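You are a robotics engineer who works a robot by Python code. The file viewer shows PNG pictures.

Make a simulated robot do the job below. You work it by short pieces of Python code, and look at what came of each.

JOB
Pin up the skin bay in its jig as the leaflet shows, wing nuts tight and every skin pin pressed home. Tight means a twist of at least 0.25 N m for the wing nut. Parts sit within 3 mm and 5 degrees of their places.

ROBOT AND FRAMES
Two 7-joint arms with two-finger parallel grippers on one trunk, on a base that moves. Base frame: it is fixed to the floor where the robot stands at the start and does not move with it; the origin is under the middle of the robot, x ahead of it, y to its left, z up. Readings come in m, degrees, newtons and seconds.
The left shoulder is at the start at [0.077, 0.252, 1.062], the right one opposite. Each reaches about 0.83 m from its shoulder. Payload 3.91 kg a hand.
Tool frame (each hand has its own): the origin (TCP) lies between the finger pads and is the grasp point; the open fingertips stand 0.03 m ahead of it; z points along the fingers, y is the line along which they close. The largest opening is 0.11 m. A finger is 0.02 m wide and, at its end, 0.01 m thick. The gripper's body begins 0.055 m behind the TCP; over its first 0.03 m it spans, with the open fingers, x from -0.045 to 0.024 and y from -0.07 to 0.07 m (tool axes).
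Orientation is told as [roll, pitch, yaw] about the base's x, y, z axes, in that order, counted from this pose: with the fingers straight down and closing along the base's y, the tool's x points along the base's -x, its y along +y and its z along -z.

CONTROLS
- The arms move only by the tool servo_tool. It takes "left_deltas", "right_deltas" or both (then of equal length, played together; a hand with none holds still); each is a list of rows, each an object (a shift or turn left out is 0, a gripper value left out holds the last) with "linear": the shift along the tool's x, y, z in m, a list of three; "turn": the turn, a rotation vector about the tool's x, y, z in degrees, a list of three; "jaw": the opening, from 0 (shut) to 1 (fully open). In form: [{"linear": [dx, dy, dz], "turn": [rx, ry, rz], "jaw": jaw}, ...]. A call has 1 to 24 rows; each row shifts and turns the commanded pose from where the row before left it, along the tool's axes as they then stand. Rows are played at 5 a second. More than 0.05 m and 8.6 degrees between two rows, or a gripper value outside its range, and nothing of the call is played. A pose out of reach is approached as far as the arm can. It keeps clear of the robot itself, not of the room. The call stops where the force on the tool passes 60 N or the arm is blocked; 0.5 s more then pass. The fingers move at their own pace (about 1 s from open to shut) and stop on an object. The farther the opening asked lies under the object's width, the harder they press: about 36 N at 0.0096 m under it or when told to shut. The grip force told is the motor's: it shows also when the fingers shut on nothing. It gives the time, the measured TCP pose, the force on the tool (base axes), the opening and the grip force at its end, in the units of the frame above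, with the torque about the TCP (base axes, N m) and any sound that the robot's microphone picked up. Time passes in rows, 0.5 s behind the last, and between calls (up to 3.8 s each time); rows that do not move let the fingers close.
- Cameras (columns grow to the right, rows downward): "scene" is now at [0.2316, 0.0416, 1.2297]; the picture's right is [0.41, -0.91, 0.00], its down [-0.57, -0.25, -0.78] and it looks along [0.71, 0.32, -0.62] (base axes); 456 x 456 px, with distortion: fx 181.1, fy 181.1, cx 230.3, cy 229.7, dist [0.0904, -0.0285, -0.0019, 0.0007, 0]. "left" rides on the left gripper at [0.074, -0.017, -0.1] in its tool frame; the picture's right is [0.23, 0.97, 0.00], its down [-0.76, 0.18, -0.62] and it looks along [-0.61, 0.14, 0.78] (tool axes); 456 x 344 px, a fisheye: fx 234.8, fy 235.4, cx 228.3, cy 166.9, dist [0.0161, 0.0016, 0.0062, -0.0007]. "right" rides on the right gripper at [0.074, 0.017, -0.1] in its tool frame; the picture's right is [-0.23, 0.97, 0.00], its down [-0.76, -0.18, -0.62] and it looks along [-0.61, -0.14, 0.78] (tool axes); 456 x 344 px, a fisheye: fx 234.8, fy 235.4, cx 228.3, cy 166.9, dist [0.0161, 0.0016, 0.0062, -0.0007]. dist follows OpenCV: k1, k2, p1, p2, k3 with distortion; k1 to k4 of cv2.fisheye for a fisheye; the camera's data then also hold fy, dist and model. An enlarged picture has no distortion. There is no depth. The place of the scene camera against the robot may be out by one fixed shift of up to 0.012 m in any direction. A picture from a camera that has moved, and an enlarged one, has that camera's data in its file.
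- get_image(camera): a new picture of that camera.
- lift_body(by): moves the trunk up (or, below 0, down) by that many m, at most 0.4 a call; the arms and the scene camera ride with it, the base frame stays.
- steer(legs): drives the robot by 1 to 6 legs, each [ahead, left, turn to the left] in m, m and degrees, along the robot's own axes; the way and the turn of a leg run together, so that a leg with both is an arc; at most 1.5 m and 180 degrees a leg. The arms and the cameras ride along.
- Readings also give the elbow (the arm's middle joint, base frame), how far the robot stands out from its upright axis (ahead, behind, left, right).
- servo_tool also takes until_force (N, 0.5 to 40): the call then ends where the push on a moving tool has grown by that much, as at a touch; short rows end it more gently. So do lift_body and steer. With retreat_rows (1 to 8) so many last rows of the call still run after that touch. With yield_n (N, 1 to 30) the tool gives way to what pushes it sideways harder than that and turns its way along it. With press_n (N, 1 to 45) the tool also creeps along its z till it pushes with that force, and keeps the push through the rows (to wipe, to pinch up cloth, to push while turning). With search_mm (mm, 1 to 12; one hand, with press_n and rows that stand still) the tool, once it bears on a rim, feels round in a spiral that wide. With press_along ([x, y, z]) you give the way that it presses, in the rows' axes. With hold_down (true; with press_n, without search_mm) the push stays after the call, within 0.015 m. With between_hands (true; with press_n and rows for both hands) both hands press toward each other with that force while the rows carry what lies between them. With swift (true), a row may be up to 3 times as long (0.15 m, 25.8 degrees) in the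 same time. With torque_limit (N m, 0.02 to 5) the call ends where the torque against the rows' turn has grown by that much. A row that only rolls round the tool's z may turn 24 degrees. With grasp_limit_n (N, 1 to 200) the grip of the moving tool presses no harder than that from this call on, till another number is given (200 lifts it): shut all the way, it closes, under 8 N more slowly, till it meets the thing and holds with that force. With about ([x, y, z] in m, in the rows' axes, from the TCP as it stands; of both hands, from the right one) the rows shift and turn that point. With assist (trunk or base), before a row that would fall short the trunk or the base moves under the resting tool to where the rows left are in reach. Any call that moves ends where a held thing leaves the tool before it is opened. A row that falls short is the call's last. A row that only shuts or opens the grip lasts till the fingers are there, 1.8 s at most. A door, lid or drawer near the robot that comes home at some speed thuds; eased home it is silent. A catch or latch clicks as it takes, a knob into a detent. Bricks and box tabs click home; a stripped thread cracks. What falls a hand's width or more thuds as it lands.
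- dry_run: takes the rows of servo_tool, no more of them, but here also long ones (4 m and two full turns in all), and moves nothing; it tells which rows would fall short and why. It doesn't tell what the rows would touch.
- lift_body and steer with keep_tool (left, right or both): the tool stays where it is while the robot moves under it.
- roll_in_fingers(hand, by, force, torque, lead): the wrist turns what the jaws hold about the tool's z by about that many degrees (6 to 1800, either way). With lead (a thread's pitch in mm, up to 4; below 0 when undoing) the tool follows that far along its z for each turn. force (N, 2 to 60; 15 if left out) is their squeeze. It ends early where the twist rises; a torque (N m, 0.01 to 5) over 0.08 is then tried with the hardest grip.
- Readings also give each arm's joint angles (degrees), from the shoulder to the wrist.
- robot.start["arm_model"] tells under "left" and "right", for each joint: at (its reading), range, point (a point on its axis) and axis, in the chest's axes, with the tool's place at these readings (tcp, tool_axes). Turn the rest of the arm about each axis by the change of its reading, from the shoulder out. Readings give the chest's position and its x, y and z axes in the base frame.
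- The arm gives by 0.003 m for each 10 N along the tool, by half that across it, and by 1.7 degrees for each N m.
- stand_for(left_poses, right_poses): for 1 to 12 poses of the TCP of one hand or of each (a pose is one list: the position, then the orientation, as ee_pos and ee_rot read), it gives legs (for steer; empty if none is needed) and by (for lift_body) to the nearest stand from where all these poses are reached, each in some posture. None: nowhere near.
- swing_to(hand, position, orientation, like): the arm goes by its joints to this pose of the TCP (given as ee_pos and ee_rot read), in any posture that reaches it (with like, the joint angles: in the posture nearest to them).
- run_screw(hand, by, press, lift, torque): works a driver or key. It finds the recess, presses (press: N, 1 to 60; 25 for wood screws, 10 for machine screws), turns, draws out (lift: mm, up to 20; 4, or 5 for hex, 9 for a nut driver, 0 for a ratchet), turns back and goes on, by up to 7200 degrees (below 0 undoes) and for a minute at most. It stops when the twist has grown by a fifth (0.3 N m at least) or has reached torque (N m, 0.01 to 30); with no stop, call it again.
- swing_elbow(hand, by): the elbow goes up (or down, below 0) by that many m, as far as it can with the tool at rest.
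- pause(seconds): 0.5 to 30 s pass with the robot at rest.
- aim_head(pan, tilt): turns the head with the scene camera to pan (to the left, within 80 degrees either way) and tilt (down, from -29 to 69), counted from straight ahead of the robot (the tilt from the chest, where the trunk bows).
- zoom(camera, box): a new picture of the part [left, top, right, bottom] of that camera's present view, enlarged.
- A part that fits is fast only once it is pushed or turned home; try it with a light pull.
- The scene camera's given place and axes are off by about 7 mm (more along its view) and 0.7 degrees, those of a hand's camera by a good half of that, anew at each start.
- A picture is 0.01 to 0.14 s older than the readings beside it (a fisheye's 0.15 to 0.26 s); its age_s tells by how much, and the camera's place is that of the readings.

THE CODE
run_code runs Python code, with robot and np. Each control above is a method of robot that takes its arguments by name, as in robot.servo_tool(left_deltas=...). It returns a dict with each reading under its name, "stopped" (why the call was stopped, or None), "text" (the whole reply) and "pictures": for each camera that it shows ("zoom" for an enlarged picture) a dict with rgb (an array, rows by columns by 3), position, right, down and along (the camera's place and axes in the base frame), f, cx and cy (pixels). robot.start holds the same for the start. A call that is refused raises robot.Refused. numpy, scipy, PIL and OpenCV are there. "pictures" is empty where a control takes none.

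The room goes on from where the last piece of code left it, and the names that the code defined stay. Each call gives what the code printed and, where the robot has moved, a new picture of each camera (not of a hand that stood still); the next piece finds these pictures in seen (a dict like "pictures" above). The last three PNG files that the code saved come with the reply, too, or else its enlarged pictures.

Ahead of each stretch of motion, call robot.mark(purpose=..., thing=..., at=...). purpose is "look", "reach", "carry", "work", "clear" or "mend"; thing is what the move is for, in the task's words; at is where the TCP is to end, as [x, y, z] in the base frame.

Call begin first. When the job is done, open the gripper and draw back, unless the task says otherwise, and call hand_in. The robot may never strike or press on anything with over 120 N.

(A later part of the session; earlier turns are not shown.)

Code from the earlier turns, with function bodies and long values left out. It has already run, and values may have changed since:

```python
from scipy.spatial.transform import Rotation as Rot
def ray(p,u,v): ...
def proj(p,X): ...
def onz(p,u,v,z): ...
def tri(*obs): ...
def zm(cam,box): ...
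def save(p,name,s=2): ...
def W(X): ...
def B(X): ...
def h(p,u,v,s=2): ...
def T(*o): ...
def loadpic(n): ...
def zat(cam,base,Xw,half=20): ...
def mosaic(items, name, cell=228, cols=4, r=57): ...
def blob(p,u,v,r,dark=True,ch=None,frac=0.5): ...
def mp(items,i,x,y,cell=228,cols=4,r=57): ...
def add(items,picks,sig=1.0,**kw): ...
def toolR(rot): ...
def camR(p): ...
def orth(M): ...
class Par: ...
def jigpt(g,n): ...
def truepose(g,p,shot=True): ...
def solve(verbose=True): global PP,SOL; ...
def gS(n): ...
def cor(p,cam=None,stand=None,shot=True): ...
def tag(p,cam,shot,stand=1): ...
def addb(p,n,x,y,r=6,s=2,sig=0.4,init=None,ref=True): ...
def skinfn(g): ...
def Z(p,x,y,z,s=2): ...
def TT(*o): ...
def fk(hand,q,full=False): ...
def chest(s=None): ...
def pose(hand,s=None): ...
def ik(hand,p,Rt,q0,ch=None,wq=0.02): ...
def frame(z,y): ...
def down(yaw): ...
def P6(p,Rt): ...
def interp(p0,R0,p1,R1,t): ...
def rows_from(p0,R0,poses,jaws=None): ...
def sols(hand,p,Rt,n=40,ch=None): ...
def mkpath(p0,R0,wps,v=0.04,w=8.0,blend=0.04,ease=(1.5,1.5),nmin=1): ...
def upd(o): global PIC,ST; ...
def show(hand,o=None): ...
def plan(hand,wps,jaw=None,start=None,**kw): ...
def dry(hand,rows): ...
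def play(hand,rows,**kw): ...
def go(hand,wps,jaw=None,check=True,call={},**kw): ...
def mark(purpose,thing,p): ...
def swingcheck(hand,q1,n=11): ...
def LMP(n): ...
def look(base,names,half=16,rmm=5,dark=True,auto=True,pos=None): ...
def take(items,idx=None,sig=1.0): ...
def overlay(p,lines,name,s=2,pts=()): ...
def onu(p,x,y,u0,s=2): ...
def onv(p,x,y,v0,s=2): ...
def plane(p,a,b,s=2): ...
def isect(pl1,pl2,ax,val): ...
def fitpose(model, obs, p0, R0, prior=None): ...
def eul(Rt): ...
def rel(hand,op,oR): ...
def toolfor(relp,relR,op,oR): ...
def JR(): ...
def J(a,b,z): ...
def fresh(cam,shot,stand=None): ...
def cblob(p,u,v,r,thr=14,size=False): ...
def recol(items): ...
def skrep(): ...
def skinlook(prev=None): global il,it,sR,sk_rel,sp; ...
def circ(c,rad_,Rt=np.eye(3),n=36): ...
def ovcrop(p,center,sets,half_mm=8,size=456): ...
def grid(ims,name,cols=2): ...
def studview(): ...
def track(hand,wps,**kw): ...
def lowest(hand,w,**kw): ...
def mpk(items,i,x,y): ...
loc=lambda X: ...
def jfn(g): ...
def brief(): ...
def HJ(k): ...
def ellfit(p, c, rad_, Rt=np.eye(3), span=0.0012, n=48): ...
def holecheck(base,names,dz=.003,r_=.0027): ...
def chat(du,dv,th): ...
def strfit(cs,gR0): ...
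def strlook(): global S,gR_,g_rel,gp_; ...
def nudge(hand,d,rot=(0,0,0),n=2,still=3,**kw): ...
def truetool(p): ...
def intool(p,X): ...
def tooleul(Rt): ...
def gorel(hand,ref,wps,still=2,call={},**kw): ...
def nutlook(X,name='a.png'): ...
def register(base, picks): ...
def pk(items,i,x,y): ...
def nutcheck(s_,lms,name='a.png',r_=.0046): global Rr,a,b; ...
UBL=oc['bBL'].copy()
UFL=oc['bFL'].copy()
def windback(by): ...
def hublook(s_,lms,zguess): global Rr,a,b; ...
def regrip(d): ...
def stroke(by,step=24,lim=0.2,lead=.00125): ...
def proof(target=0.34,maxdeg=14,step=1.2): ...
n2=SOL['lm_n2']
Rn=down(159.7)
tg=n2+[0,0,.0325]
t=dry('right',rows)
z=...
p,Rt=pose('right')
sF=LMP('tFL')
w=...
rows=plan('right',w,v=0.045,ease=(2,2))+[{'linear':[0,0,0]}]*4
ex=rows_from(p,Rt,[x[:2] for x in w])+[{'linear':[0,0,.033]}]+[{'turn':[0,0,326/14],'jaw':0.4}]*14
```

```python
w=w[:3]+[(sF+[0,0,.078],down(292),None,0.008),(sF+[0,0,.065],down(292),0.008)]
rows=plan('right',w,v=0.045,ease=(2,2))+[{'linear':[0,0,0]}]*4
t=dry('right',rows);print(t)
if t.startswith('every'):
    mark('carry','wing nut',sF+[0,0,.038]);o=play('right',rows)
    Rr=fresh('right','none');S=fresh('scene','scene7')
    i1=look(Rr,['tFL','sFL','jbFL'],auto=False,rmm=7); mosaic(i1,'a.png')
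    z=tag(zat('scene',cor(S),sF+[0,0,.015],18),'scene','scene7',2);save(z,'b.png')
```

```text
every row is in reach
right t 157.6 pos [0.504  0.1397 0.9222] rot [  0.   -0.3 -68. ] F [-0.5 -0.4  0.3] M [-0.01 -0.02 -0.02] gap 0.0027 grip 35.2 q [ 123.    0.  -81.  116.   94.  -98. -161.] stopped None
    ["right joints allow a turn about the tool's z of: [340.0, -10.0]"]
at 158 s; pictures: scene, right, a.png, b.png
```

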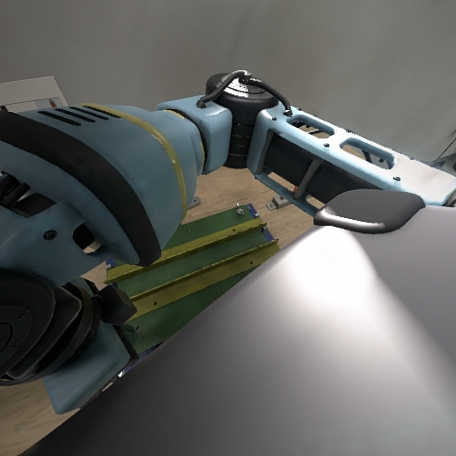

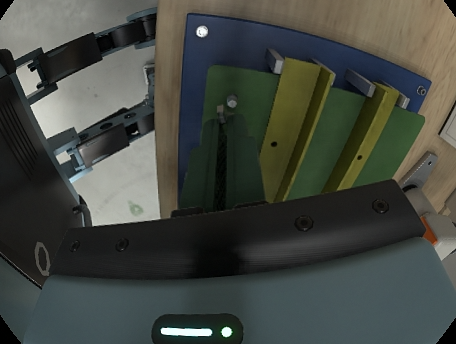

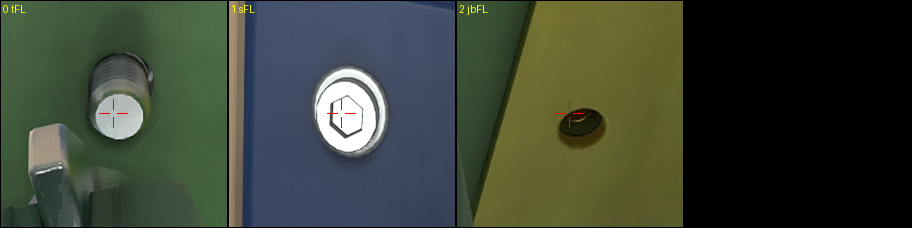

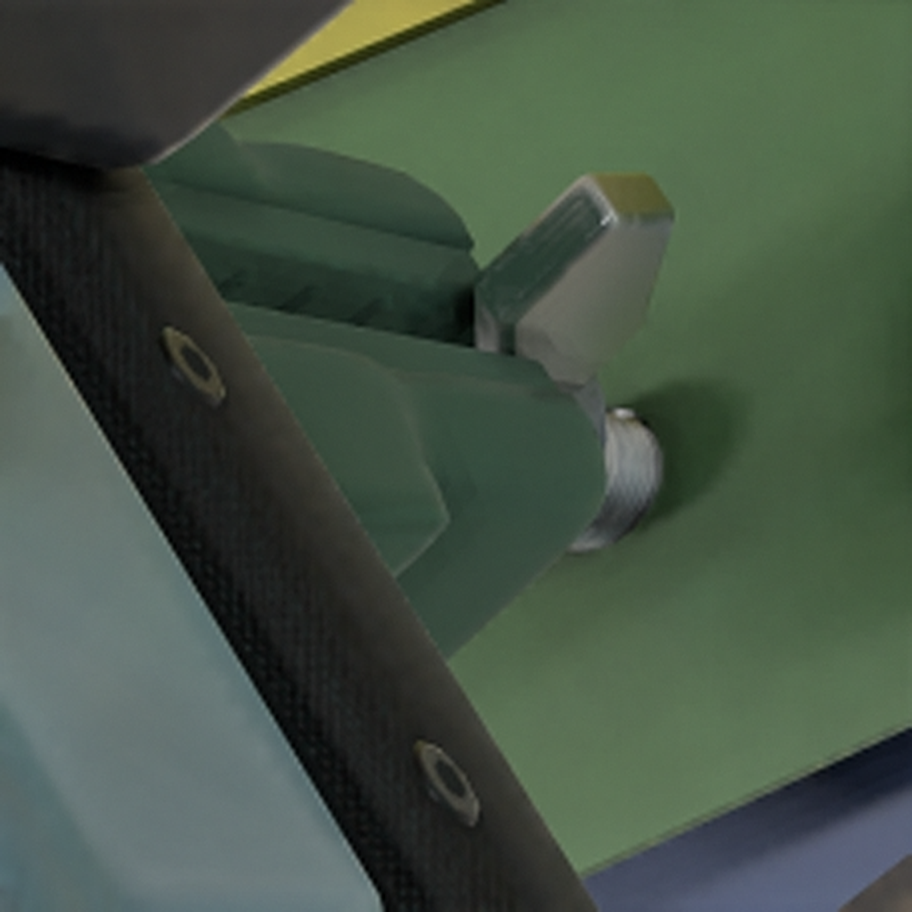

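```python
register(Rr,[pk(i1,0,119.5,116),pk(i1,1,346.5,117),(*mp(i1,2,582,129),UFL)])
a,b=truetool(Rr);print(a,tooleul(b),'stud in tool',np.round(intool(Rr,sF)*1000,2))
zr=tag(zm('right',[195,85,255,145]),'right',Rr['shot'],2);save(zr,'a.png')
print(TT((zr,380,440),(z,596,198)))
```

```text
shot [-0.61  0.18 -0.05] [-0.    0.04  0.01] res [0.12 0.03 0.08]
[0.5024 0.1388 0.9225] [ -0.01  -0.35 -67.92] stud in tool [ 2.73  4.15 65.1 ]
(array([0.5068, 0.1354, 0.8682]), [0.0107, 0.0107])
at 158 s; pictures: a.png
```

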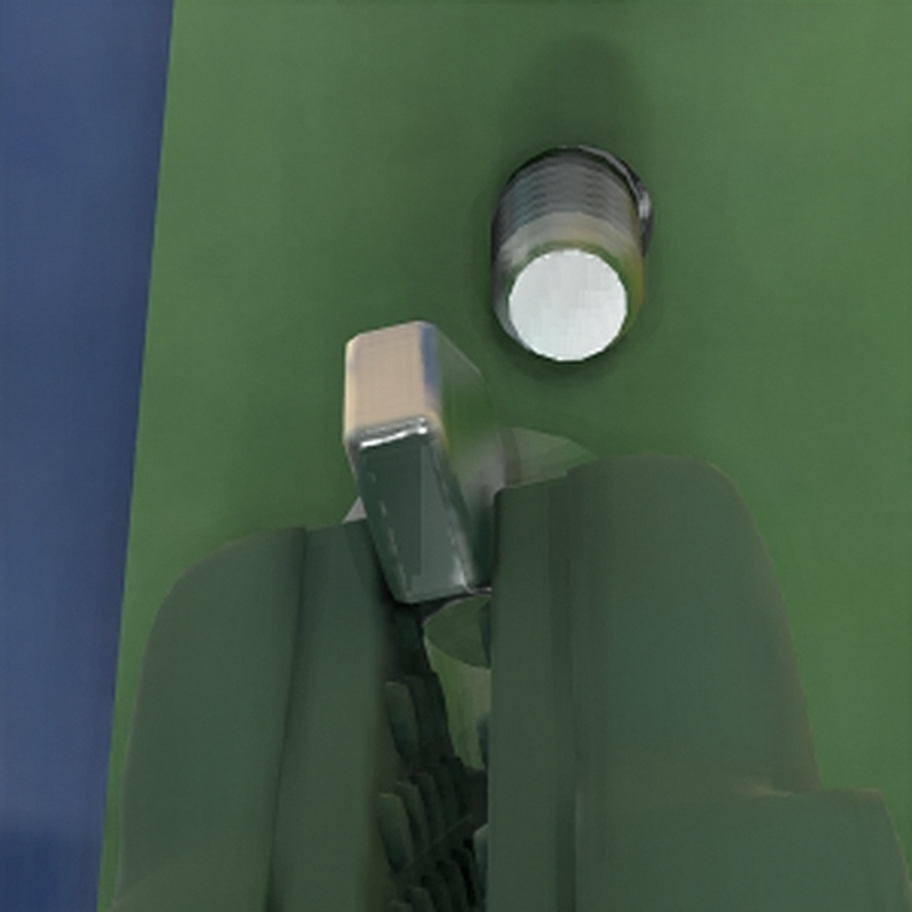

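```python
NUT=np.array([.0002,.0002,.042]);Rn=down(293)
tg=sF+[0,0,.003]-Rn@NUT
o=gorel('right',(a,b),[(tg+[0,0,.012],Rn,.006),(tg,Rn,.005)],blend=.003,still=3)
nutcheck(sF,[('sFL',.0041),(UFL,.0029),(UBL,.0029)])
```

```text
right t 159.5 pos [0.5048 0.1441 0.9031] rot [  0.1   0.2 -66.8] F [-0.6 -0.1  0. ] M [-0.02 -0.01  0.  ] gap 0.0027 grip 36.1 q [ 121.   -0.  -84.  116.   91.  -96. -162.] stopped None
    ["right joints allow a turn about the tool's z of: [330.0, -10.0]"]
shot [-0.16 -0.32 -0.64] [-0.01  0.02 -0.02] res [0.11 0.26 0.16]
[0.5038 0.1437 0.902 ] [  0.17   0.23 -66.77] stud-nut in tool mm [-2.08  0.64  2.61]
at 160 s; pictures: scene, right, a.png
```

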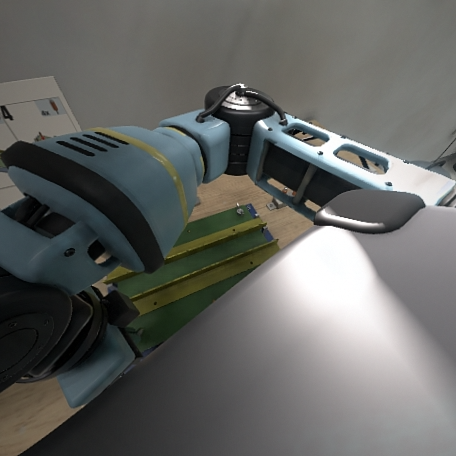

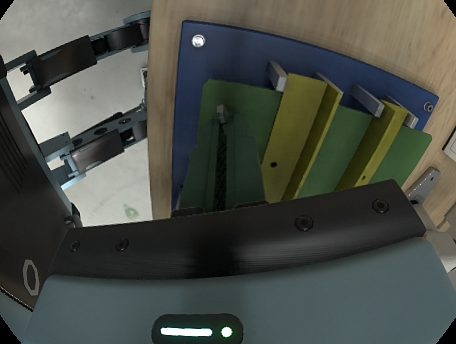

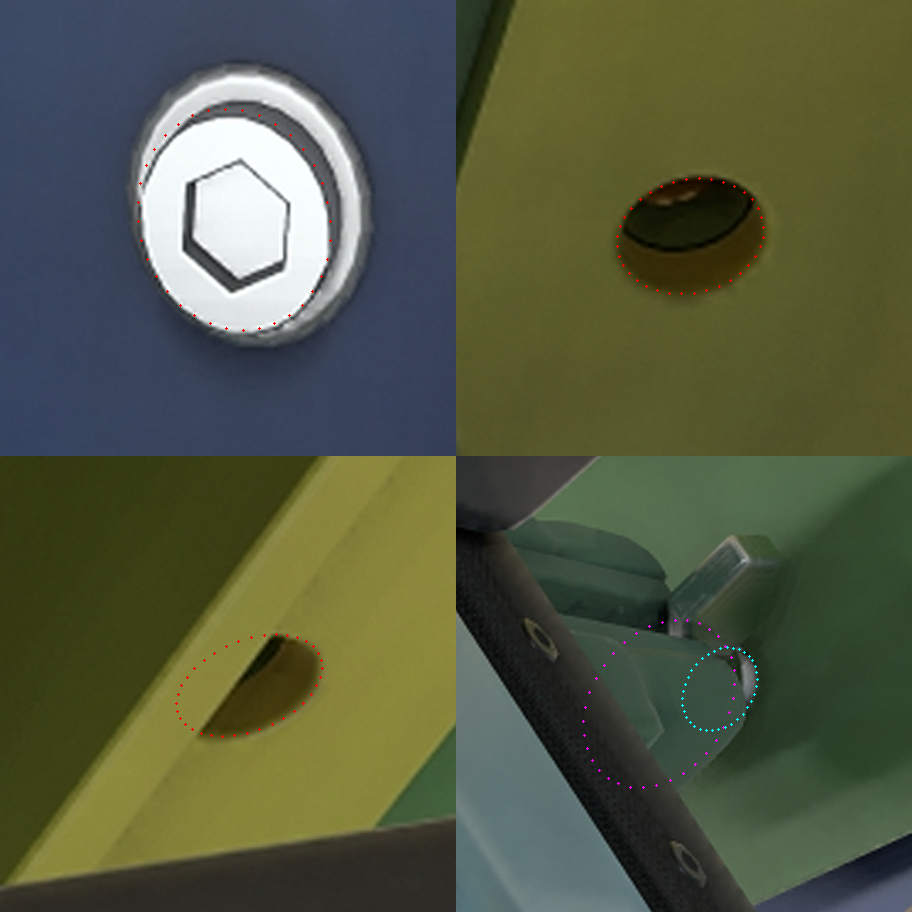

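```python
o=play('right',[{'linear':[-.001,.0003,.0007]},{'linear':[-.0009,.0003,.0008]}]+[{'linear':[0,0,0]}]*2)
nutcheck(sF,[('sFL',.0041),(UFL,.0029)])
e=(sF-a)@b-NUT
if np.hypot(*e[:2])<0.0012:
    o=play('right',[{'linear':[float(e[0]*.7),float(e[1]*.7),.0005]}]+[{'linear':[0,0,.001]}]*8,until_force=4)
    nutcheck(sF,[('sFL',.0041),(UFL,.0029)])
```

```text
right t 160.4 pos [0.5053 0.1425 0.9011] rot [  0.1   0.2 -66.8] F [-0.   0.1  0. ] M [-0.03 -0.01  0.02] gap 0.0027 grip 36.2 q [ 121.    0.  -84.  116.   91.  -96. -162.] stopped None
    ["right joints allow a turn about the tool's z of: [330.0, -10.0]"]
shot [-0.27  0.23  0.04] [-0.01  0.03  0.01] res [0.03 0.02]
[0.5045 0.1419 0.9007] [  0.19   0.25 -66.69] stud-nut in tool mm [-0.14  0.63  1.27]
right t 162.6 pos [0.5055 0.1435 0.8947] rot [  0.1   0.2 -66.8] F [-1.2  1.9  0.3] M [ 0.02 -0.    0.04] gap 0.0027 grip 35.8 q [ 120.    0.  -84.  116.   90.  -96. -163.] stopped stopped in row 8 (right hand): the force on the tool changed by as much as was asked; the commanded pose now lies on the row's line, as far along as the tool got
    ["right joints allow a turn about the tool's z of: [330.0, -10.0]", "stopped in row 8 (right hand): the force on the tool changed by as much as was asked; the commanded pose now lies on the row's line, as far along as the tool got"]
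shot [ 0.7  -0.37 -0.59] [ 0.02 -0.03  0.02] res [0.07 0.05]
[0.5051 0.1429 0.8956] [  0.33   0.19 -66.61] stud-nut in tool mm [-0.75 -0.32 -3.83]
at 163 s; pictures: scene, right, a.png
```

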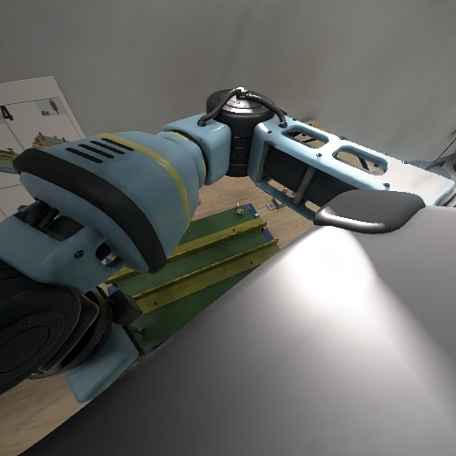

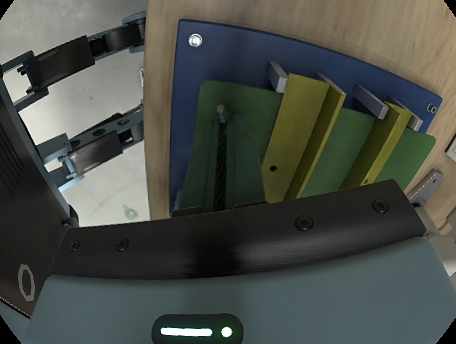

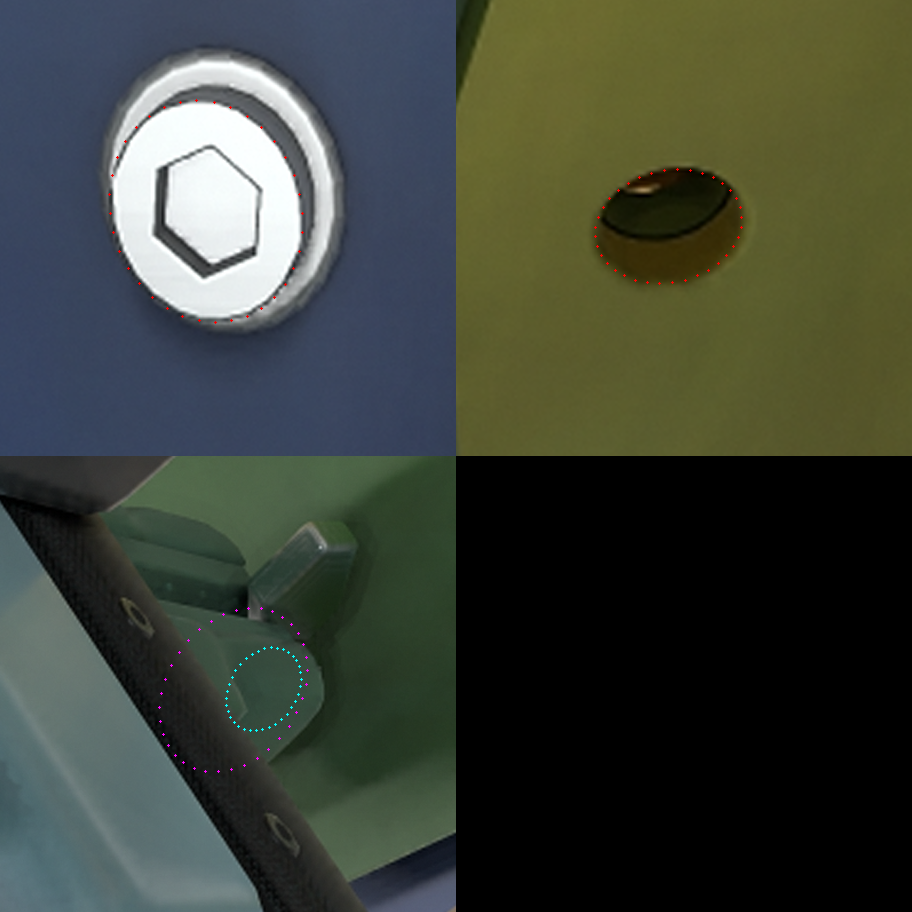

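```python
mark('work','wing nut',pose('right')[0]-[0,0,.005])
rows=[{'turn':[0,0,6],'linear':[-.0004,-.0002,0]}]+[{'turn':[0,0,t]} for t in [14]+[24]*12+[12,6]]
o=play('right',rows,press_n=4,torque_limit=0.25)
if not o['stopped']:
    o=windback(328); hub=hublook(sF,[('sFL',.0041),(UFL,.0029)],.861)
```

```text
right t 167.2 pos [0.5053 0.1428 0.8943] rot [  0.2   0.  -32.8] F [-1.1  3.2  3.9] M [ 0.   -0.04  0.02] gap 0.0027 grip 35.9 q [ 114.   -0.  -80.  116.   86. -102.  163.] stopped None
    ["right joints allow a turn about the tool's z of: [10.0, -330.0]"]
right t 171.5 pos [0.5063 0.1426 0.8933] rot [  0.1   0.3 -64.5] F [-0.4 -0.5 -0.1] M [ 0.    0.   -0.03] gap 0.0441 grip 0.0 q [ 118.    0.  -84.  116.   89.  -97. -165.] stopped None
    ["right joints allow a turn about the tool's z of: [330.0, 0.0]"]
weak [0.5481 0.1081 0.8504] 34.60117
shot [ 0.17  1.67 -0.28] [ 0.09  0.06 -0.01] res [0.08]
tool [0.5066 0.1423 0.8931] [  0.01   0.29 -64.42] hub top [0.5067 0.1428 0.86  ] score 70 hub in tool [ 0.21  0.24 33.08] stud in tool [ 0.54 -1.12 35.65]
at 171 s; pictures: scene, right, a.png
```

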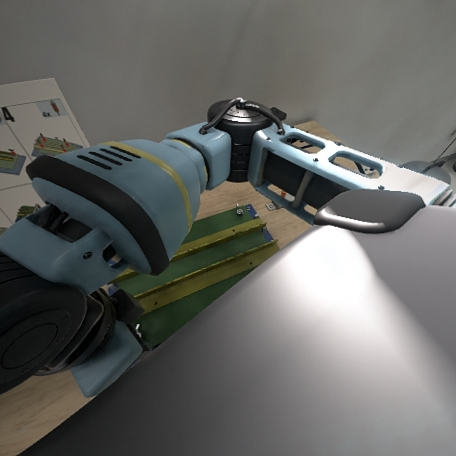

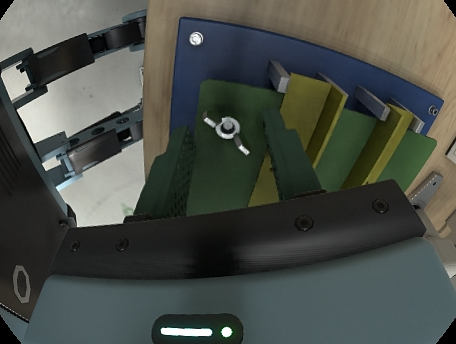

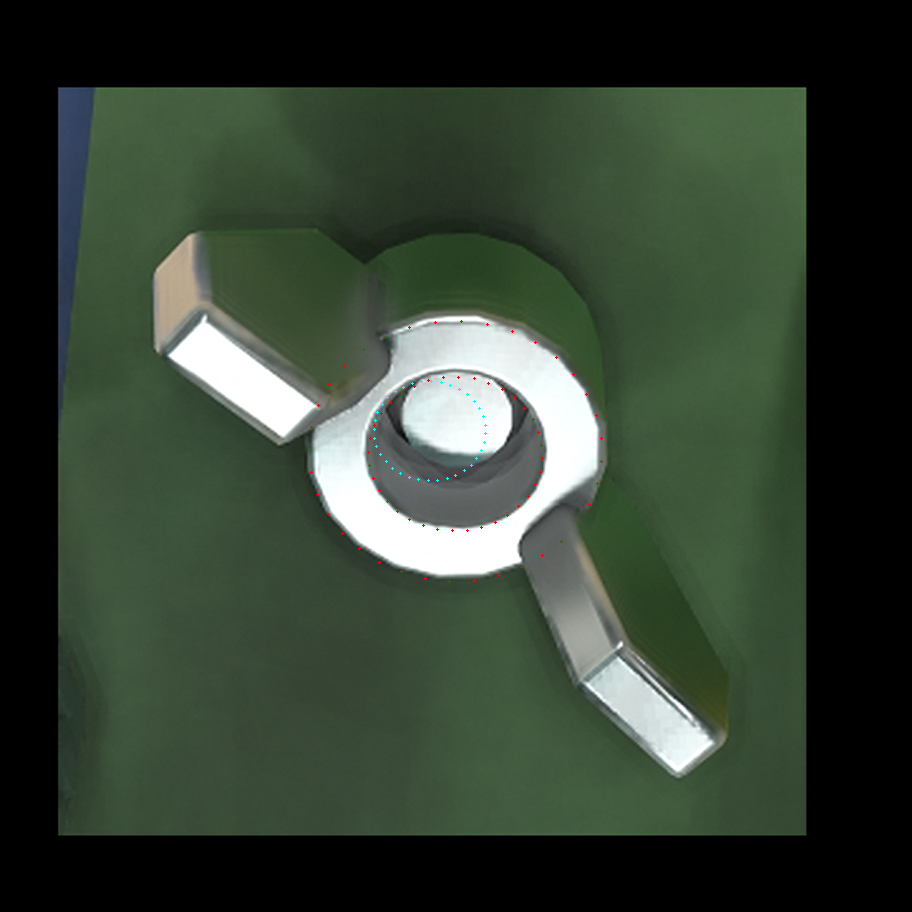

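```python
def hublook2(s_,zg):
    global Rr,a,b
    Rr=fresh('right','none'); a,b=truetool(Rr)
    z=tag(zat('right',cor(Rr),s_+[0,0,.004],30),'right','none',2)
    c1,s1=ellfit(z,np.r_[s_[:2],zg],.0047,span=.002)
    c2,s2=ellfit(z,np.r_[c1[:2],s_[2]],.003,span=.0012)
    u,v=proj(cor(z),B(c1))[0]; o_,d=ray(cor(z),u,v);o_=W(o_);d=W(d)
    t=((c2-o_)[:2]@d[:2])/(d[:2]@d[:2]); hub=o_+d*t
    print('hub above stud mm %.2f'%((hub[2]-s_[2])*1000),'scores %.0f %.0f'%(s1,s2),'hub in tool',np.round((hub-a)@b*1000,2))
    ovcrop(z,hub,[(circ(hub,.0047),(255,0,0)),(circ(c2,.003),(0,255,255))],24,912).save('a.png')
    return hub
o=regrip([.0005,.0002,.0002])
o=stroke(328)
if not o['stopped']:
    o=windback(328); hub=hublook2(sF,.8598); hubt=(hub-a)@b
    if np.abs(hubt-[0,0,.032]).max()<0.0025:
        o=regrip([hubt[0]*.7,hubt[1]*.7,(hubt[2]-.032)*.7]); o=stroke(328)
        if not o['stopped']:
            o=windback(328); hub=hublook2(sF,.8586)
```

```text
right t 172.3 pos [0.5055 0.1429 0.8935] rot [  0.    0.3 -64.6] F [-0.5  0.4  0.3] M [ 0.02 -0.04 -0.05] gap 0.0032 grip 36.1 q [ 118.    0.  -84.  116.   89.  -97. -165.] stopped None
    ["right joints allow a turn about the tool's z of: [330.0, 0.0]"]
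right t 175.7 pos [0.5053 0.1421 0.892 ] rot [  0.2   0.  -33.1] F [ 0.5 -0.2  2.6] M [-0.04  0.01  0.01] gap 0.0032 grip 36.3 q [ 116.    0.  -82.  116.   87. -100.  163.] stopped None
    ["right joints allow a turn about the tool's z of: [10.0, -330.0]"]
right t 179.7 pos [0.5052 0.1422 0.8917] rot [ -0.1   0.4 -64.5] F [-0.6  0.9  0.9] M [-0.01 -0.01  0.01] gap 0.0437 grip 0.1 q [ 119.    0.  -84.  116.   89.  -97. -165.] stopped None
    ["right joints allow a turn about the tool's z of: [330.0, 0.0]"]
hub above stud mm 2.71 scores 70 70 hub in tool [-0.16  0.02 32.26]
right t 180.6 pos [0.5053 0.1423 0.8916] rot [ -0.1   0.4 -64.7] F [ 0.   0.4 -0.3] M [ 0.01 -0.03 -0.06] gap 0.0029 grip 35.7 q [ 119.    0.  -84.  116.   89.  -97. -165.] stopped None
    ["right joints allow a turn about the tool's z of: [330.0, 0.0]"]
right t 184.0 pos [0.5055 0.1421 0.8902] rot [  0.3   0.2 -32.8] F [ 0.2 -0.1  0.7] M [-0.02  0.07  0.02] gap 0.0032 grip 35.7 q [ 116.    0.  -82.  116.   87. -100.  163.] stopped None
    ["right joints allow a turn about the tool's z of: [10.0, -330.0]"]
right t 188.0 pos [0.5055 0.1419 0.8899] rot [ -0.1   0.1 -64.6] F [-0.2 -0.6 -0.2] M [0.   0.   0.01] gap 0.0442 grip 0.0 q [ 118.    0.  -84.  116.   89.  -97. -165.] stopped None
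    ["right joints allow a turn about the tool's z of: [340.0, 0.0]"]
hub above stud mm 1.50 scores 70 70 hub in tool [ 0.28  0.23 31.41]
at 188 s; pictures: scene, right, a.png
```

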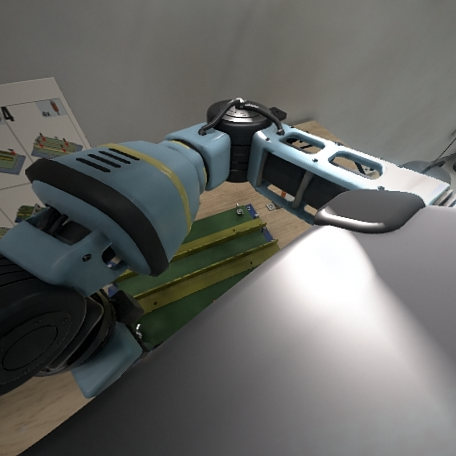

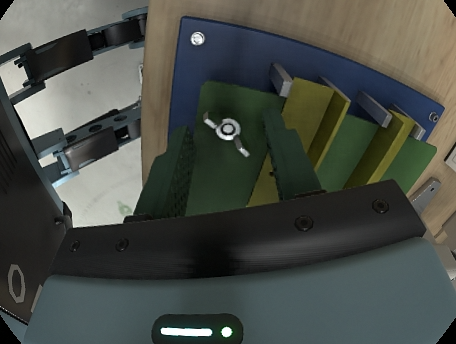

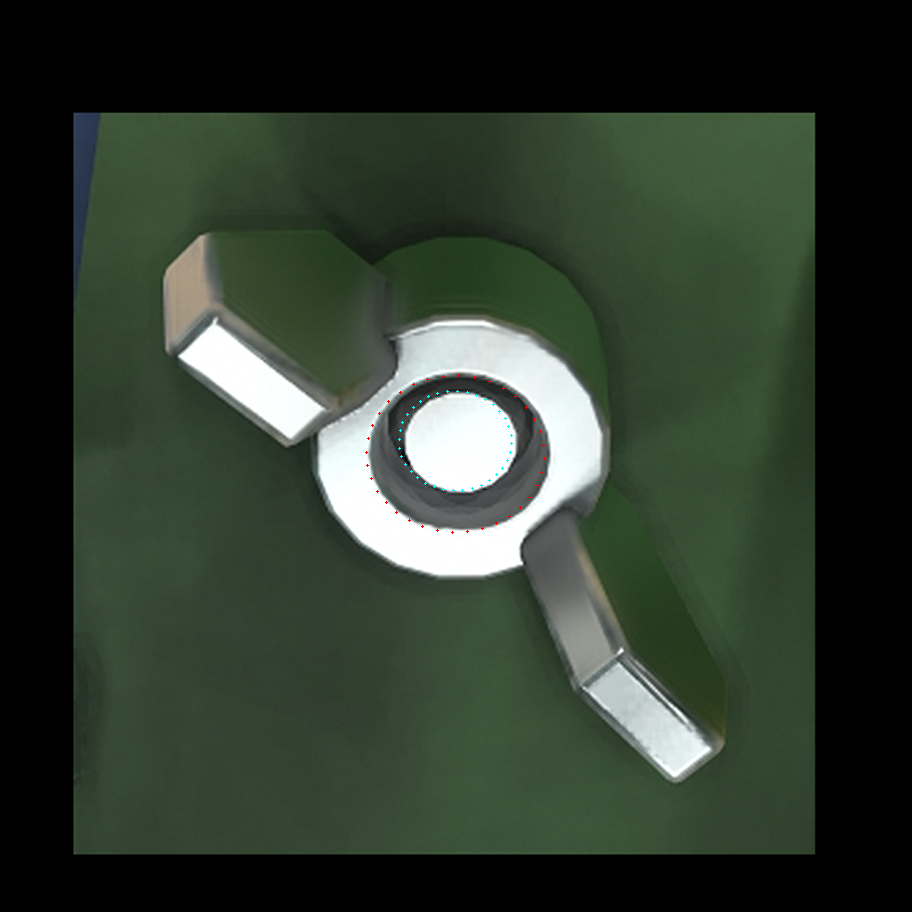

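```python
hubt=(hub-a)@b
o=regrip([hubt[0]*.7,hubt[1]*.7,(hubt[2]-.032)*.7]); o=stroke(328)
if not o['stopped']:
    o=windback(180); hub=hublook2(sF,.8575); hubt=(hub-a)@b
    if np.abs(hubt-[0,0,.032]).max()<0.0025:
        o=regrip([hubt[0]*.7,hubt[1]*.7,(hubt[2]-.0323)*.7])
        o=play('right',[{'turn':[0,0,t],'linear':[0,0,.00125*t/360]} for t in [10]*5+[6]*6+[3]*4],torque_limit=0.48)
```

```text
right t 188.9 pos [0.5058 0.1421 0.8897] rot [ -0.1   0.1 -64.6] F [ 2.  -0.2 -0.2] M [ 0.01 -0.06 -0.03] gap 0.0033 grip 35.0 q [ 118.    0.  -84.  116.   89.  -97. -165.] stopped None
    ["right joints allow a turn about the tool's z of: [340.0, 0.0]"]
right t 192.5 pos [0.5069 0.1425 0.8884] rot [  0.1   0.  -32.8] F [-0.7  0.8  0.3] M [0.01 0.02 0.02] gap 0.0028 grip 35.9 q [116.   0. -82. 116.  88. -99. 163.] stopped None
    ["right joints allow a turn about the tool's z of: [10.0, -330.0]"]
right t 195.1 pos [0.5064 0.144  0.8893] rot [  0.   -0.2 147.4] F [-0.8 -0.2  0.1] M [ 0.02 -0.   -0.01] gap 0.0436 grip 0.2 q [118.   0. -84. 116.  89. -98. -17.] stopped None
    ["right joints allow a turn about the tool's z of: [190.0, -150.0]"]
hub above stud mm -0.21 scores 70 70 hub in tool [ 0.01  0.6  31.74]
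right t 196.0 pos [0.5062 0.1436 0.8893] rot [ -0.1  -0.2 147.3] F [ 1.1  1.7 -1.1] M [ 0.02 -0.01 -0.04] gap 0.0034 grip 36.3 q [118.   0. -84. 116.  89. -98. -17.] stopped None
    ["right joints allow a turn about the tool's z of: [190.0, -150.0]"]
right t 202.2 pos [0.5049 0.1412 0.8881] rot [ 0.1 -0.1 50.1] F [-0.7 -3.6 -0.6] M [ 0.03 -0.01  0.42] gap 0.0034 grip 35.8 q [117.   0. -83. 116.  88. -98.  80.] stopped None
    ["right joints allow a turn about the tool's z of: [90.0, -250.0]"]
at 202 s; pictures: scene, right, a.png
```

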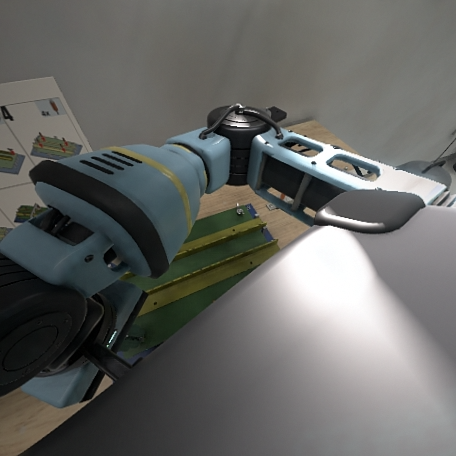

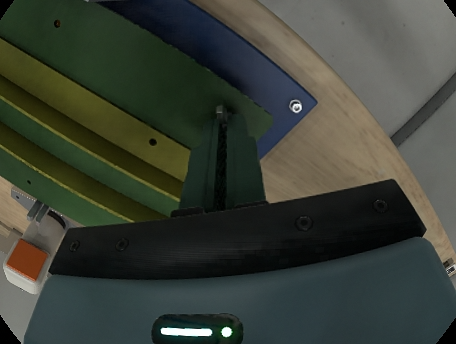

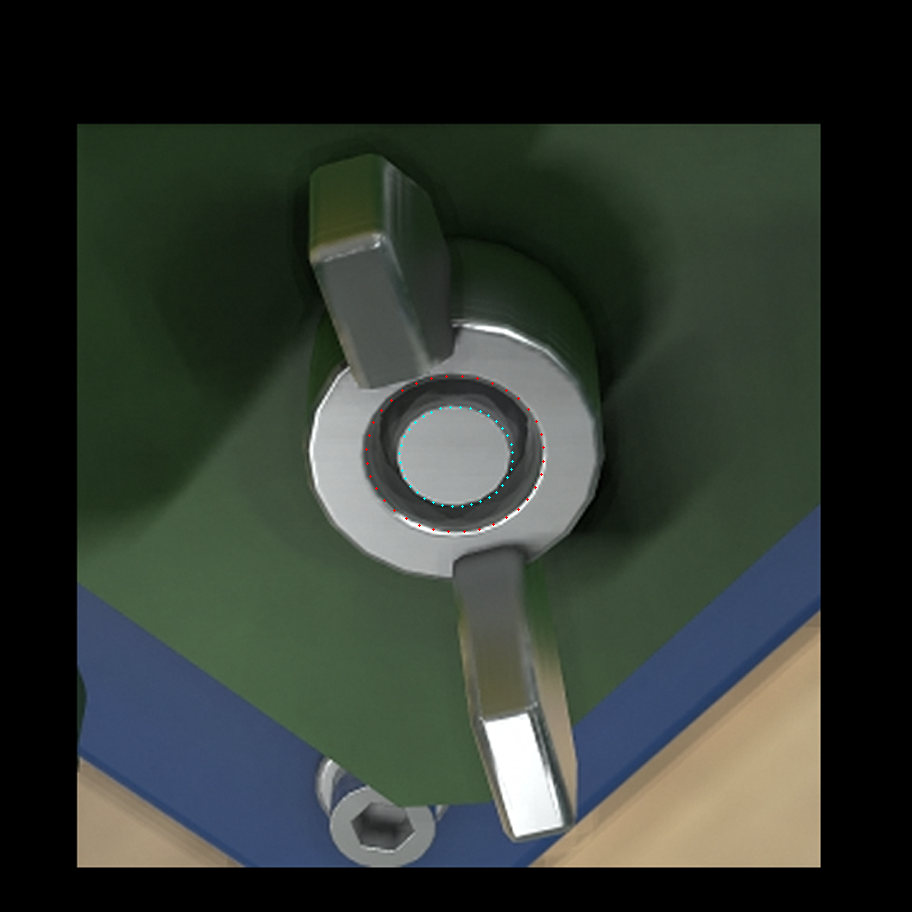

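```python
p,Rt=pose('right')
mark('clear','wing nut',p+[0,0,.045])
o=play('right',[{'linear':[0,0,0],'jaw':0.025/0.11}])
R0_=down(0.3)
pn=SOL['lm_p0'];tg=np.r_[pn[:2],.862]
mark('reach','skin pin',tg)
w=[(p+[0,0,.045],Rt,0.025,0.012),([.62,-.07,.935],down(20)),(tg+[0,0,.06],R0_,None,0.02),(tg+[0,0,.035],R0_,0.02,.008),(tg,R0_,0.012)]
rows=plan('right',w,v=0.045,ease=(2,2))+[{'linear':[0,0,0]}]*2
t=dry('right',rows);print(len(rows),t)
def pinlook(pn):
    global Rr,a,b
    Rr=fresh('right','none'); a,b=truetool(Rr); z=tag(zat('right',cor(Rr),pn-[0,0,.02],50),'right','none',2)
    z2=tag(zat('right',cor(Rr),pn,20),'right','none',2)
    return z,z2
if t.startswith('every'):
    o=play('right',rows); z,z2=pinlook(pn)
    overlay(z,[],'a.png',pts=list(circ(pn,.003,n=12))+list(circ(pn-[0,0,.010],.006,n=12))+list(circ(pn-[0,0,.042],.006,n=12)));print(np.round((pn-a)@b*1000,2))
```

```text
right t 202.8 pos [0.5061 0.1439 0.89  ] rot [ 0.1 -0.1 49.7] F [-0.7 -0.1 -0.4] M [-0.04  0.05  0.  ] gap 0.0251 grip 0.0 q [117.   0. -83. 116.  88. -98.  81.] stopped None
    ["right joints allow a turn about the tool's z of: [90.0, -250.0]"]
20 every row is in reach
right t 206.9 pos [ 0.6993 -0.2724  0.8597] rot [ 0.2  0.  -0.3] F [ 0.3 -0.1  0.3] M [ 0.01 -0.01  0.01] gap 0.0251 grip 0.0 q [106.  84. -76. 127.  88. -90.  59.] stopped None
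    ["right joints allow a turn about the tool's z of: [110.0, -230.0]"]
[-2.99  3.62 -3.15]
at 207 s; pictures: scene, right, a.png
```

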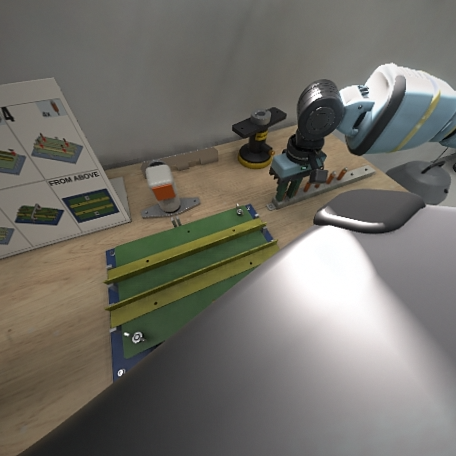

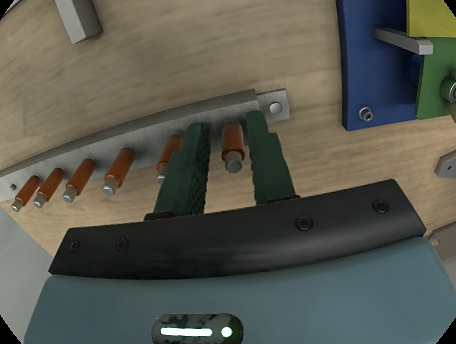

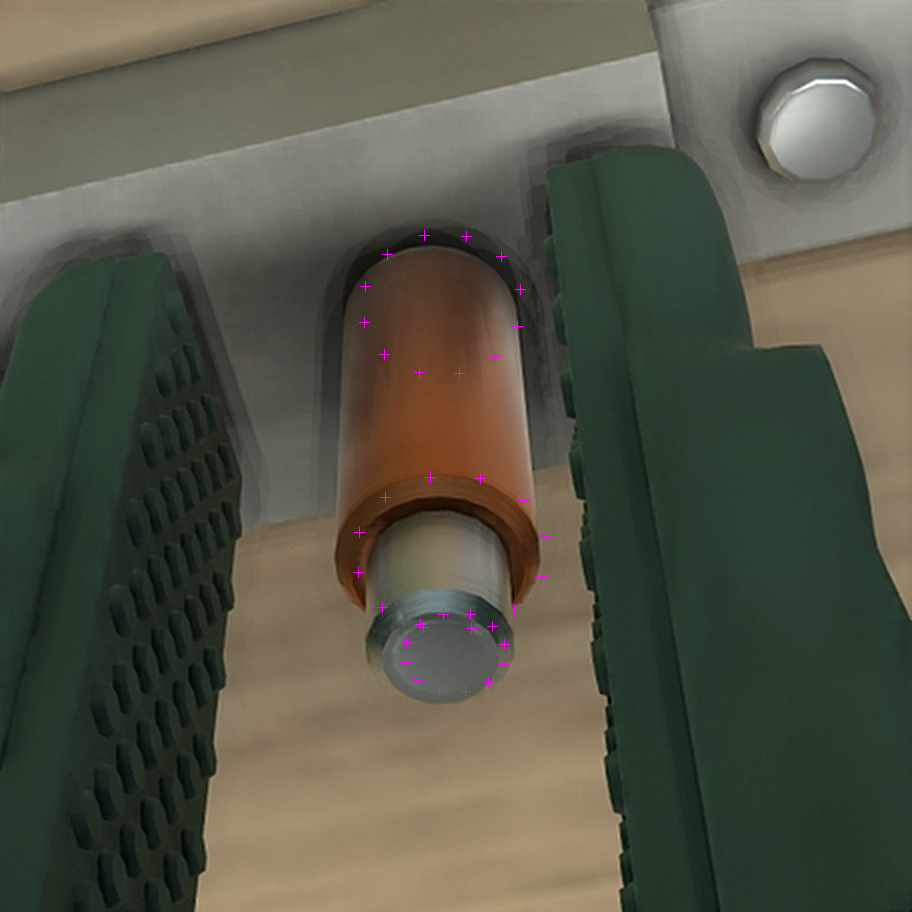

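```python
def pintool(pn,name='a.png'):
    global Rr,a,b
    Rr=fresh('right','none'); a,b=truetool(Rr); z=tag(zat('right',cor(Rr),pn-[0,0,.02],50),'right','none',2)
    z2=tag(zat('right',cor(Rr),pn,22),'right','none',2)
    c,s=ellfit(z2,pn-[0,0,.0008],.00445,span=.002); c=c+[0,0,.0008]
    im=overlay(z,[],None,s=1,pts=list(circ(c,.0036,n=12))+list(circ(c-[0,0,.010],.0065,n=12))+list(circ(c-[0,0,.042],.0065,n=12)))
    grid([im,ovcrop(z2,c,[(circ(c-[0,0,.0008],.00445),(255,0,0)),(circ(c,.0036),(255,0,0))],10)],name)
    e=(c-a)@b; print('pin top in tool mm',np.round(e*1000,2),'score %.0f'%s,tooleul(b)); return e
o=play('right',[{'linear':[-.0016,.0014,-.0005],'turn':[0,0,-.3]},{'linear':[-.0016,.0013,-.0005],'turn':[0,0,-.3]}]+[{'linear':[0,0,0]}]*2)
e=pintool(pn)
```

```text
right t 207.8 pos [ 0.7016 -0.2704  0.8605] rot [0.1 0.  0.3] F [-0.5  0.9  0. ] M [ 0.    0.02 -0.02] gap 0.0251 grip 0.0 q [106.  83. -76. 127.  88. -90.  58.] stopped None
    ["right joints allow a turn about the tool's z of: [110.0, -230.0]"]
pin top in tool mm [ 0.38  0.13 -3.71] score 42 [0.19 0.07 0.42]
at 208 s; pictures: scene, right, a.png
```

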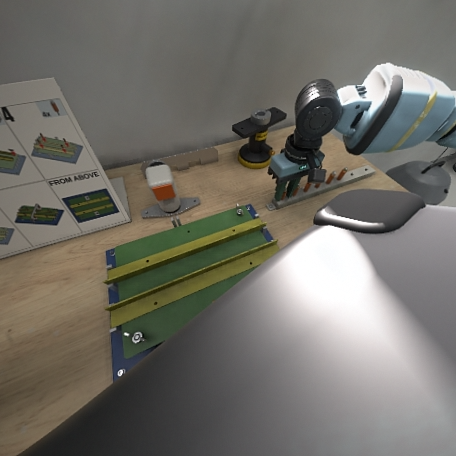

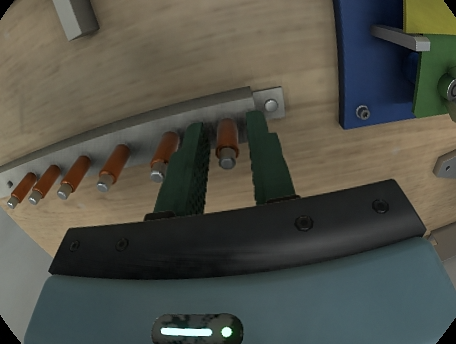

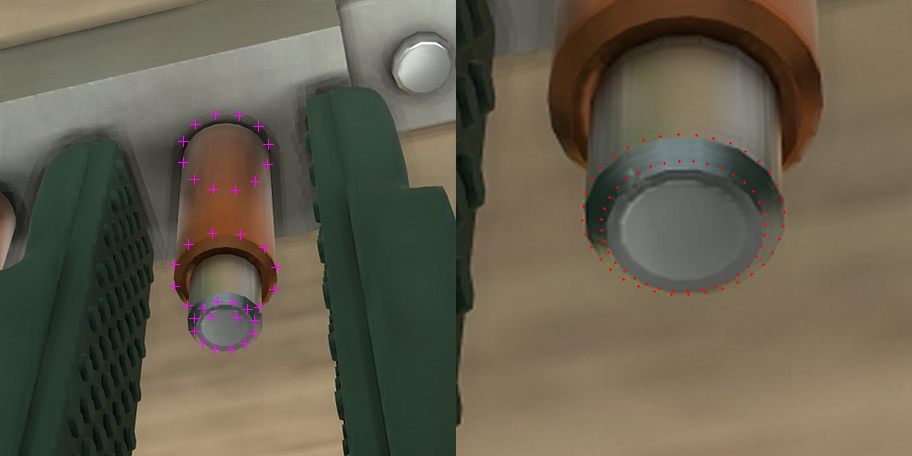

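```python
CMD={'right':pose('right')}
def blendcmd(hand,g):
    p,Rt=pose(hand); CMD[hand]=interp(*CMD[hand],p,Rt,g)
_play=play
def play(hand,rows,**kw):
    p,Rt=CMD.get(hand,pose(hand))
    for rw in rows:
        p=p+Rt@np.array(rw.get('linear',[0,0,0]),float);Rt=Rt@Rot.from_rotvec(np.radians(rw.get('turn',[0,0,0]))).as_matrix()
    o=_play(hand,rows,**kw); CMD[hand]=(p,Rt)
    if o['stopped'] or 'press_n' in kw: CMD[hand]=pose(hand)
    else:
        q,Rq=pose(hand); print('    off command mm',np.round((q-p)*1000,1),np.round(np.degrees(Rot.from_matrix(Rq@Rt.T).as_rotvec()),2)); blendcmd(hand,0.3)
    return o
o=play('right',[{'linear':[0,0,0],'jaw':0.0}])
def carrypin(U,yaw=0.3,via=(),zc=.945,hov=.072):
    p,Rt=CMD['right']; Rd=down(yaw)
    w=[(np.r_[p[:2],zc-.01],Rt,0.02,0.02)]+[(np.array(x[0],float),down(x[1])) for x in via]+[(np.r_[U[:2],zc],Rd,None,0.012),(U+[0,0,hov],Rd,0.008)]
    rows=plan('right',w,start=(p,Rt),v=0.04,ease=(2,2))+[{'linear':[0,0,0]}]*4
    t=dry('right',rows);print(len(rows),t)
    if not t.startswith('every'): raise RuntimeError(t)
    mark('carry','skin pin',U+[0,0,.038]); return play('right',rows)
o=carrypin(UBL,via=[([.67,-.12,.95],0.3)])
Rr=fresh('right','none');a,b=truetool(Rr);S=fresh('scene','scene7')
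zr=tag(zm('right',[185,70,275,185]),'right','none',2);save(zr,'a.png')
z=tag(zat('scene',cor(S),UBL+[0,0,.02],18),'scene','scene7',2);save(z,'b.png')
```

```text
right t 208.4 pos [ 0.7022 -0.2702  0.8606] rot [0.2 0.  0.7] F [-0.5 -1.6 -0.3] M [-0.03  0.01 -0.02] gap 0.0117 grip 36.2 q [106.  82. -76. 127.  88. -90.  58.] stopped None
    ["right joints allow a turn about the tool's z of: [110.0, -230.0]"]
    off command mm [0.6 0.1 0.1] [0.1 0.  0.4]
22 every row is in reach
right t 212.9 pos [0.6392 0.1085 0.9213] rot [0.1 0.  0.3] F [-0.6  0.6 -1.3] M [ 0.02 -0.   -0.03] gap 0.0117 grip 35.8 q [125.  15. -84. 107.  94. -96. 107.] stopped None
    ["right joints allow a turn about the tool's z of: [60.0, -270.0]"]
    off command mm [-0.3 -0.1 -1.1] [ 0.1  0.  -0. ]
at 213 s; pictures: scene, right, a.png, b.png
```

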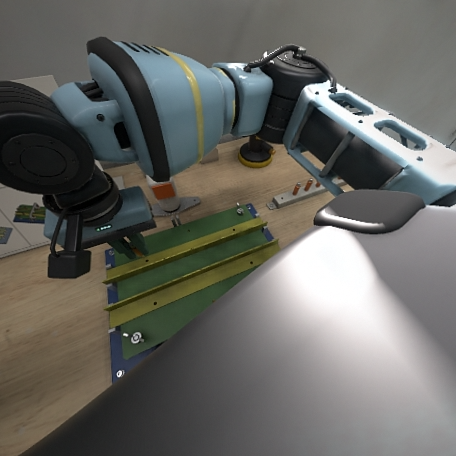

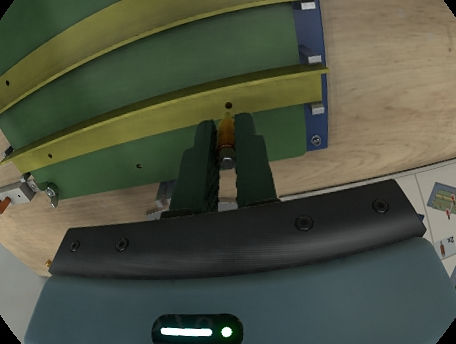

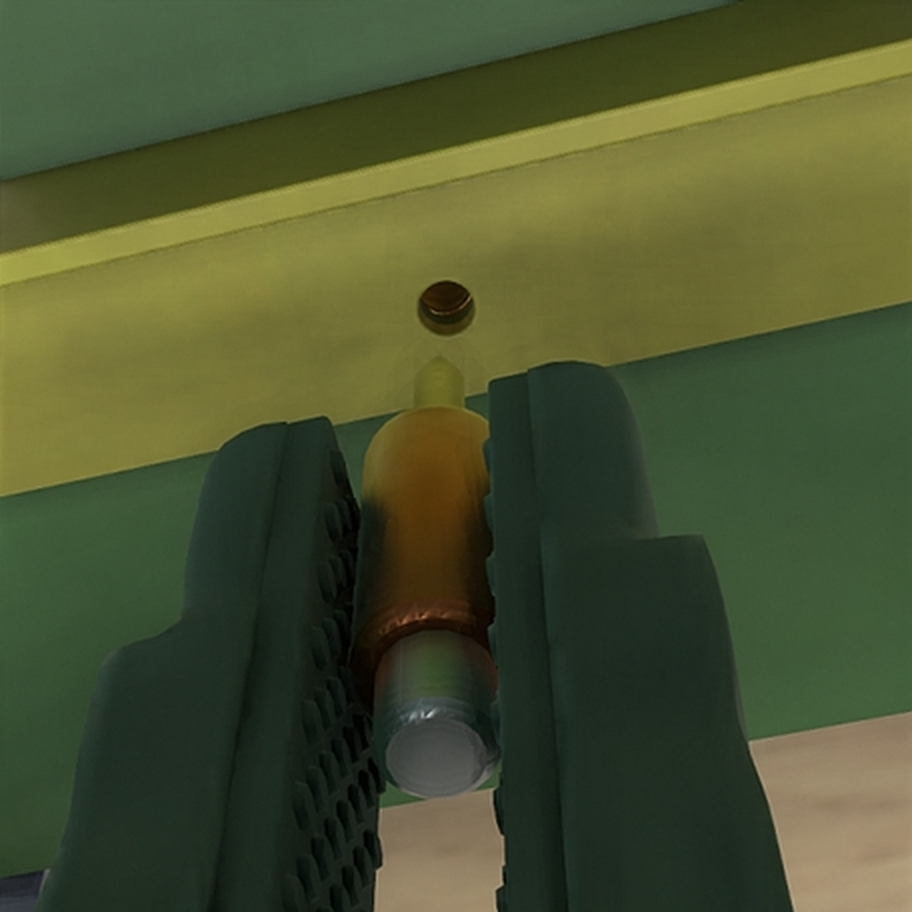

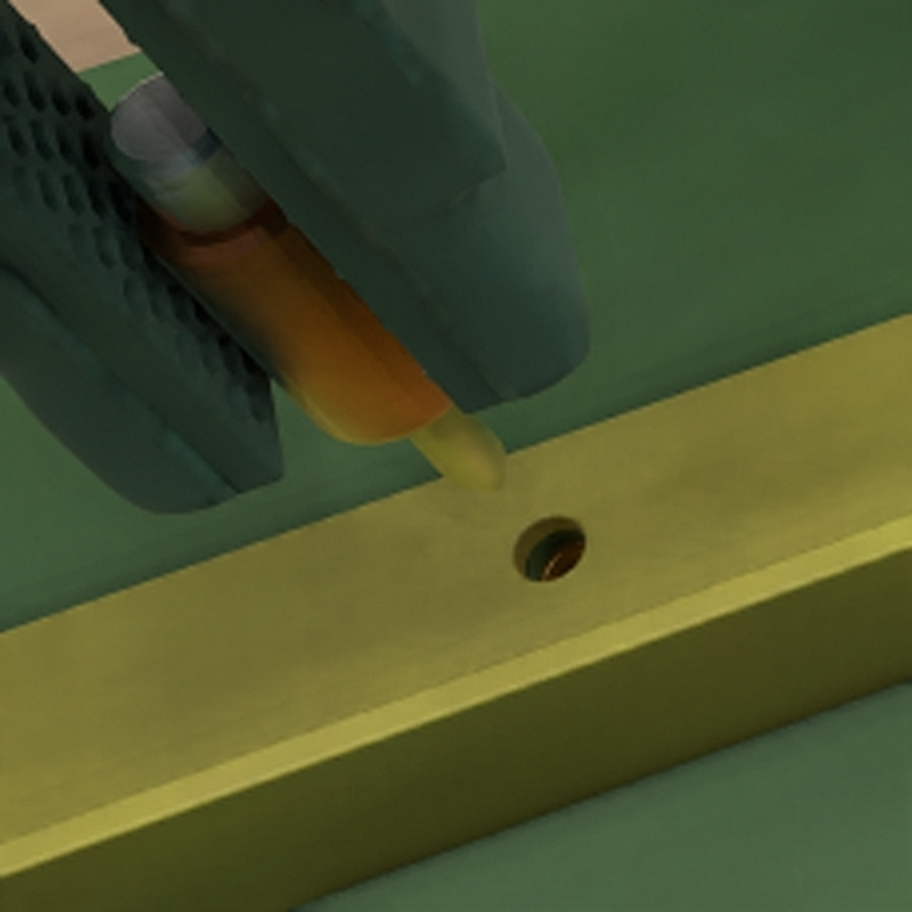

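```python
register(Rr,[(*h(zr,446.5,308),UBL)])
a,b=truetool(Rr)
tip,e=TT((zr,440,357),(z,498,487));hole,e2=TT((zr,446.5,308),(z,549.5,549));top,e3=TT((zr,437,757),(z,153,124))
print('tip',tip,e,'hole',hole,e2,UBL);print('tip in tool',np.round((tip-a)@b*1000,2),'top in tool',np.round((top-a)@b*1000,2),e3,'hole in tool',np.round((UBL-a)@b*1000,2))
```

```text
shot [-0.23 -0.31 -0.07] [-0.02  0.   -0.01] res [0.02]
tip [0.6389 0.1081 0.8632] [0.0001, 0.0001] hole [0.6396 0.1086 0.8501] [0.0001, 0.0001] [0.6396 0.1085 0.8504]
tip in tool [-0.33  0.06 59.38] top in tool [ 0.72  0.41 -4.23] [0.0001, 0.0001] hole in tool [-0.99  0.52 72.22]
at 213 s; pictures: none, as the robot has not moved
```

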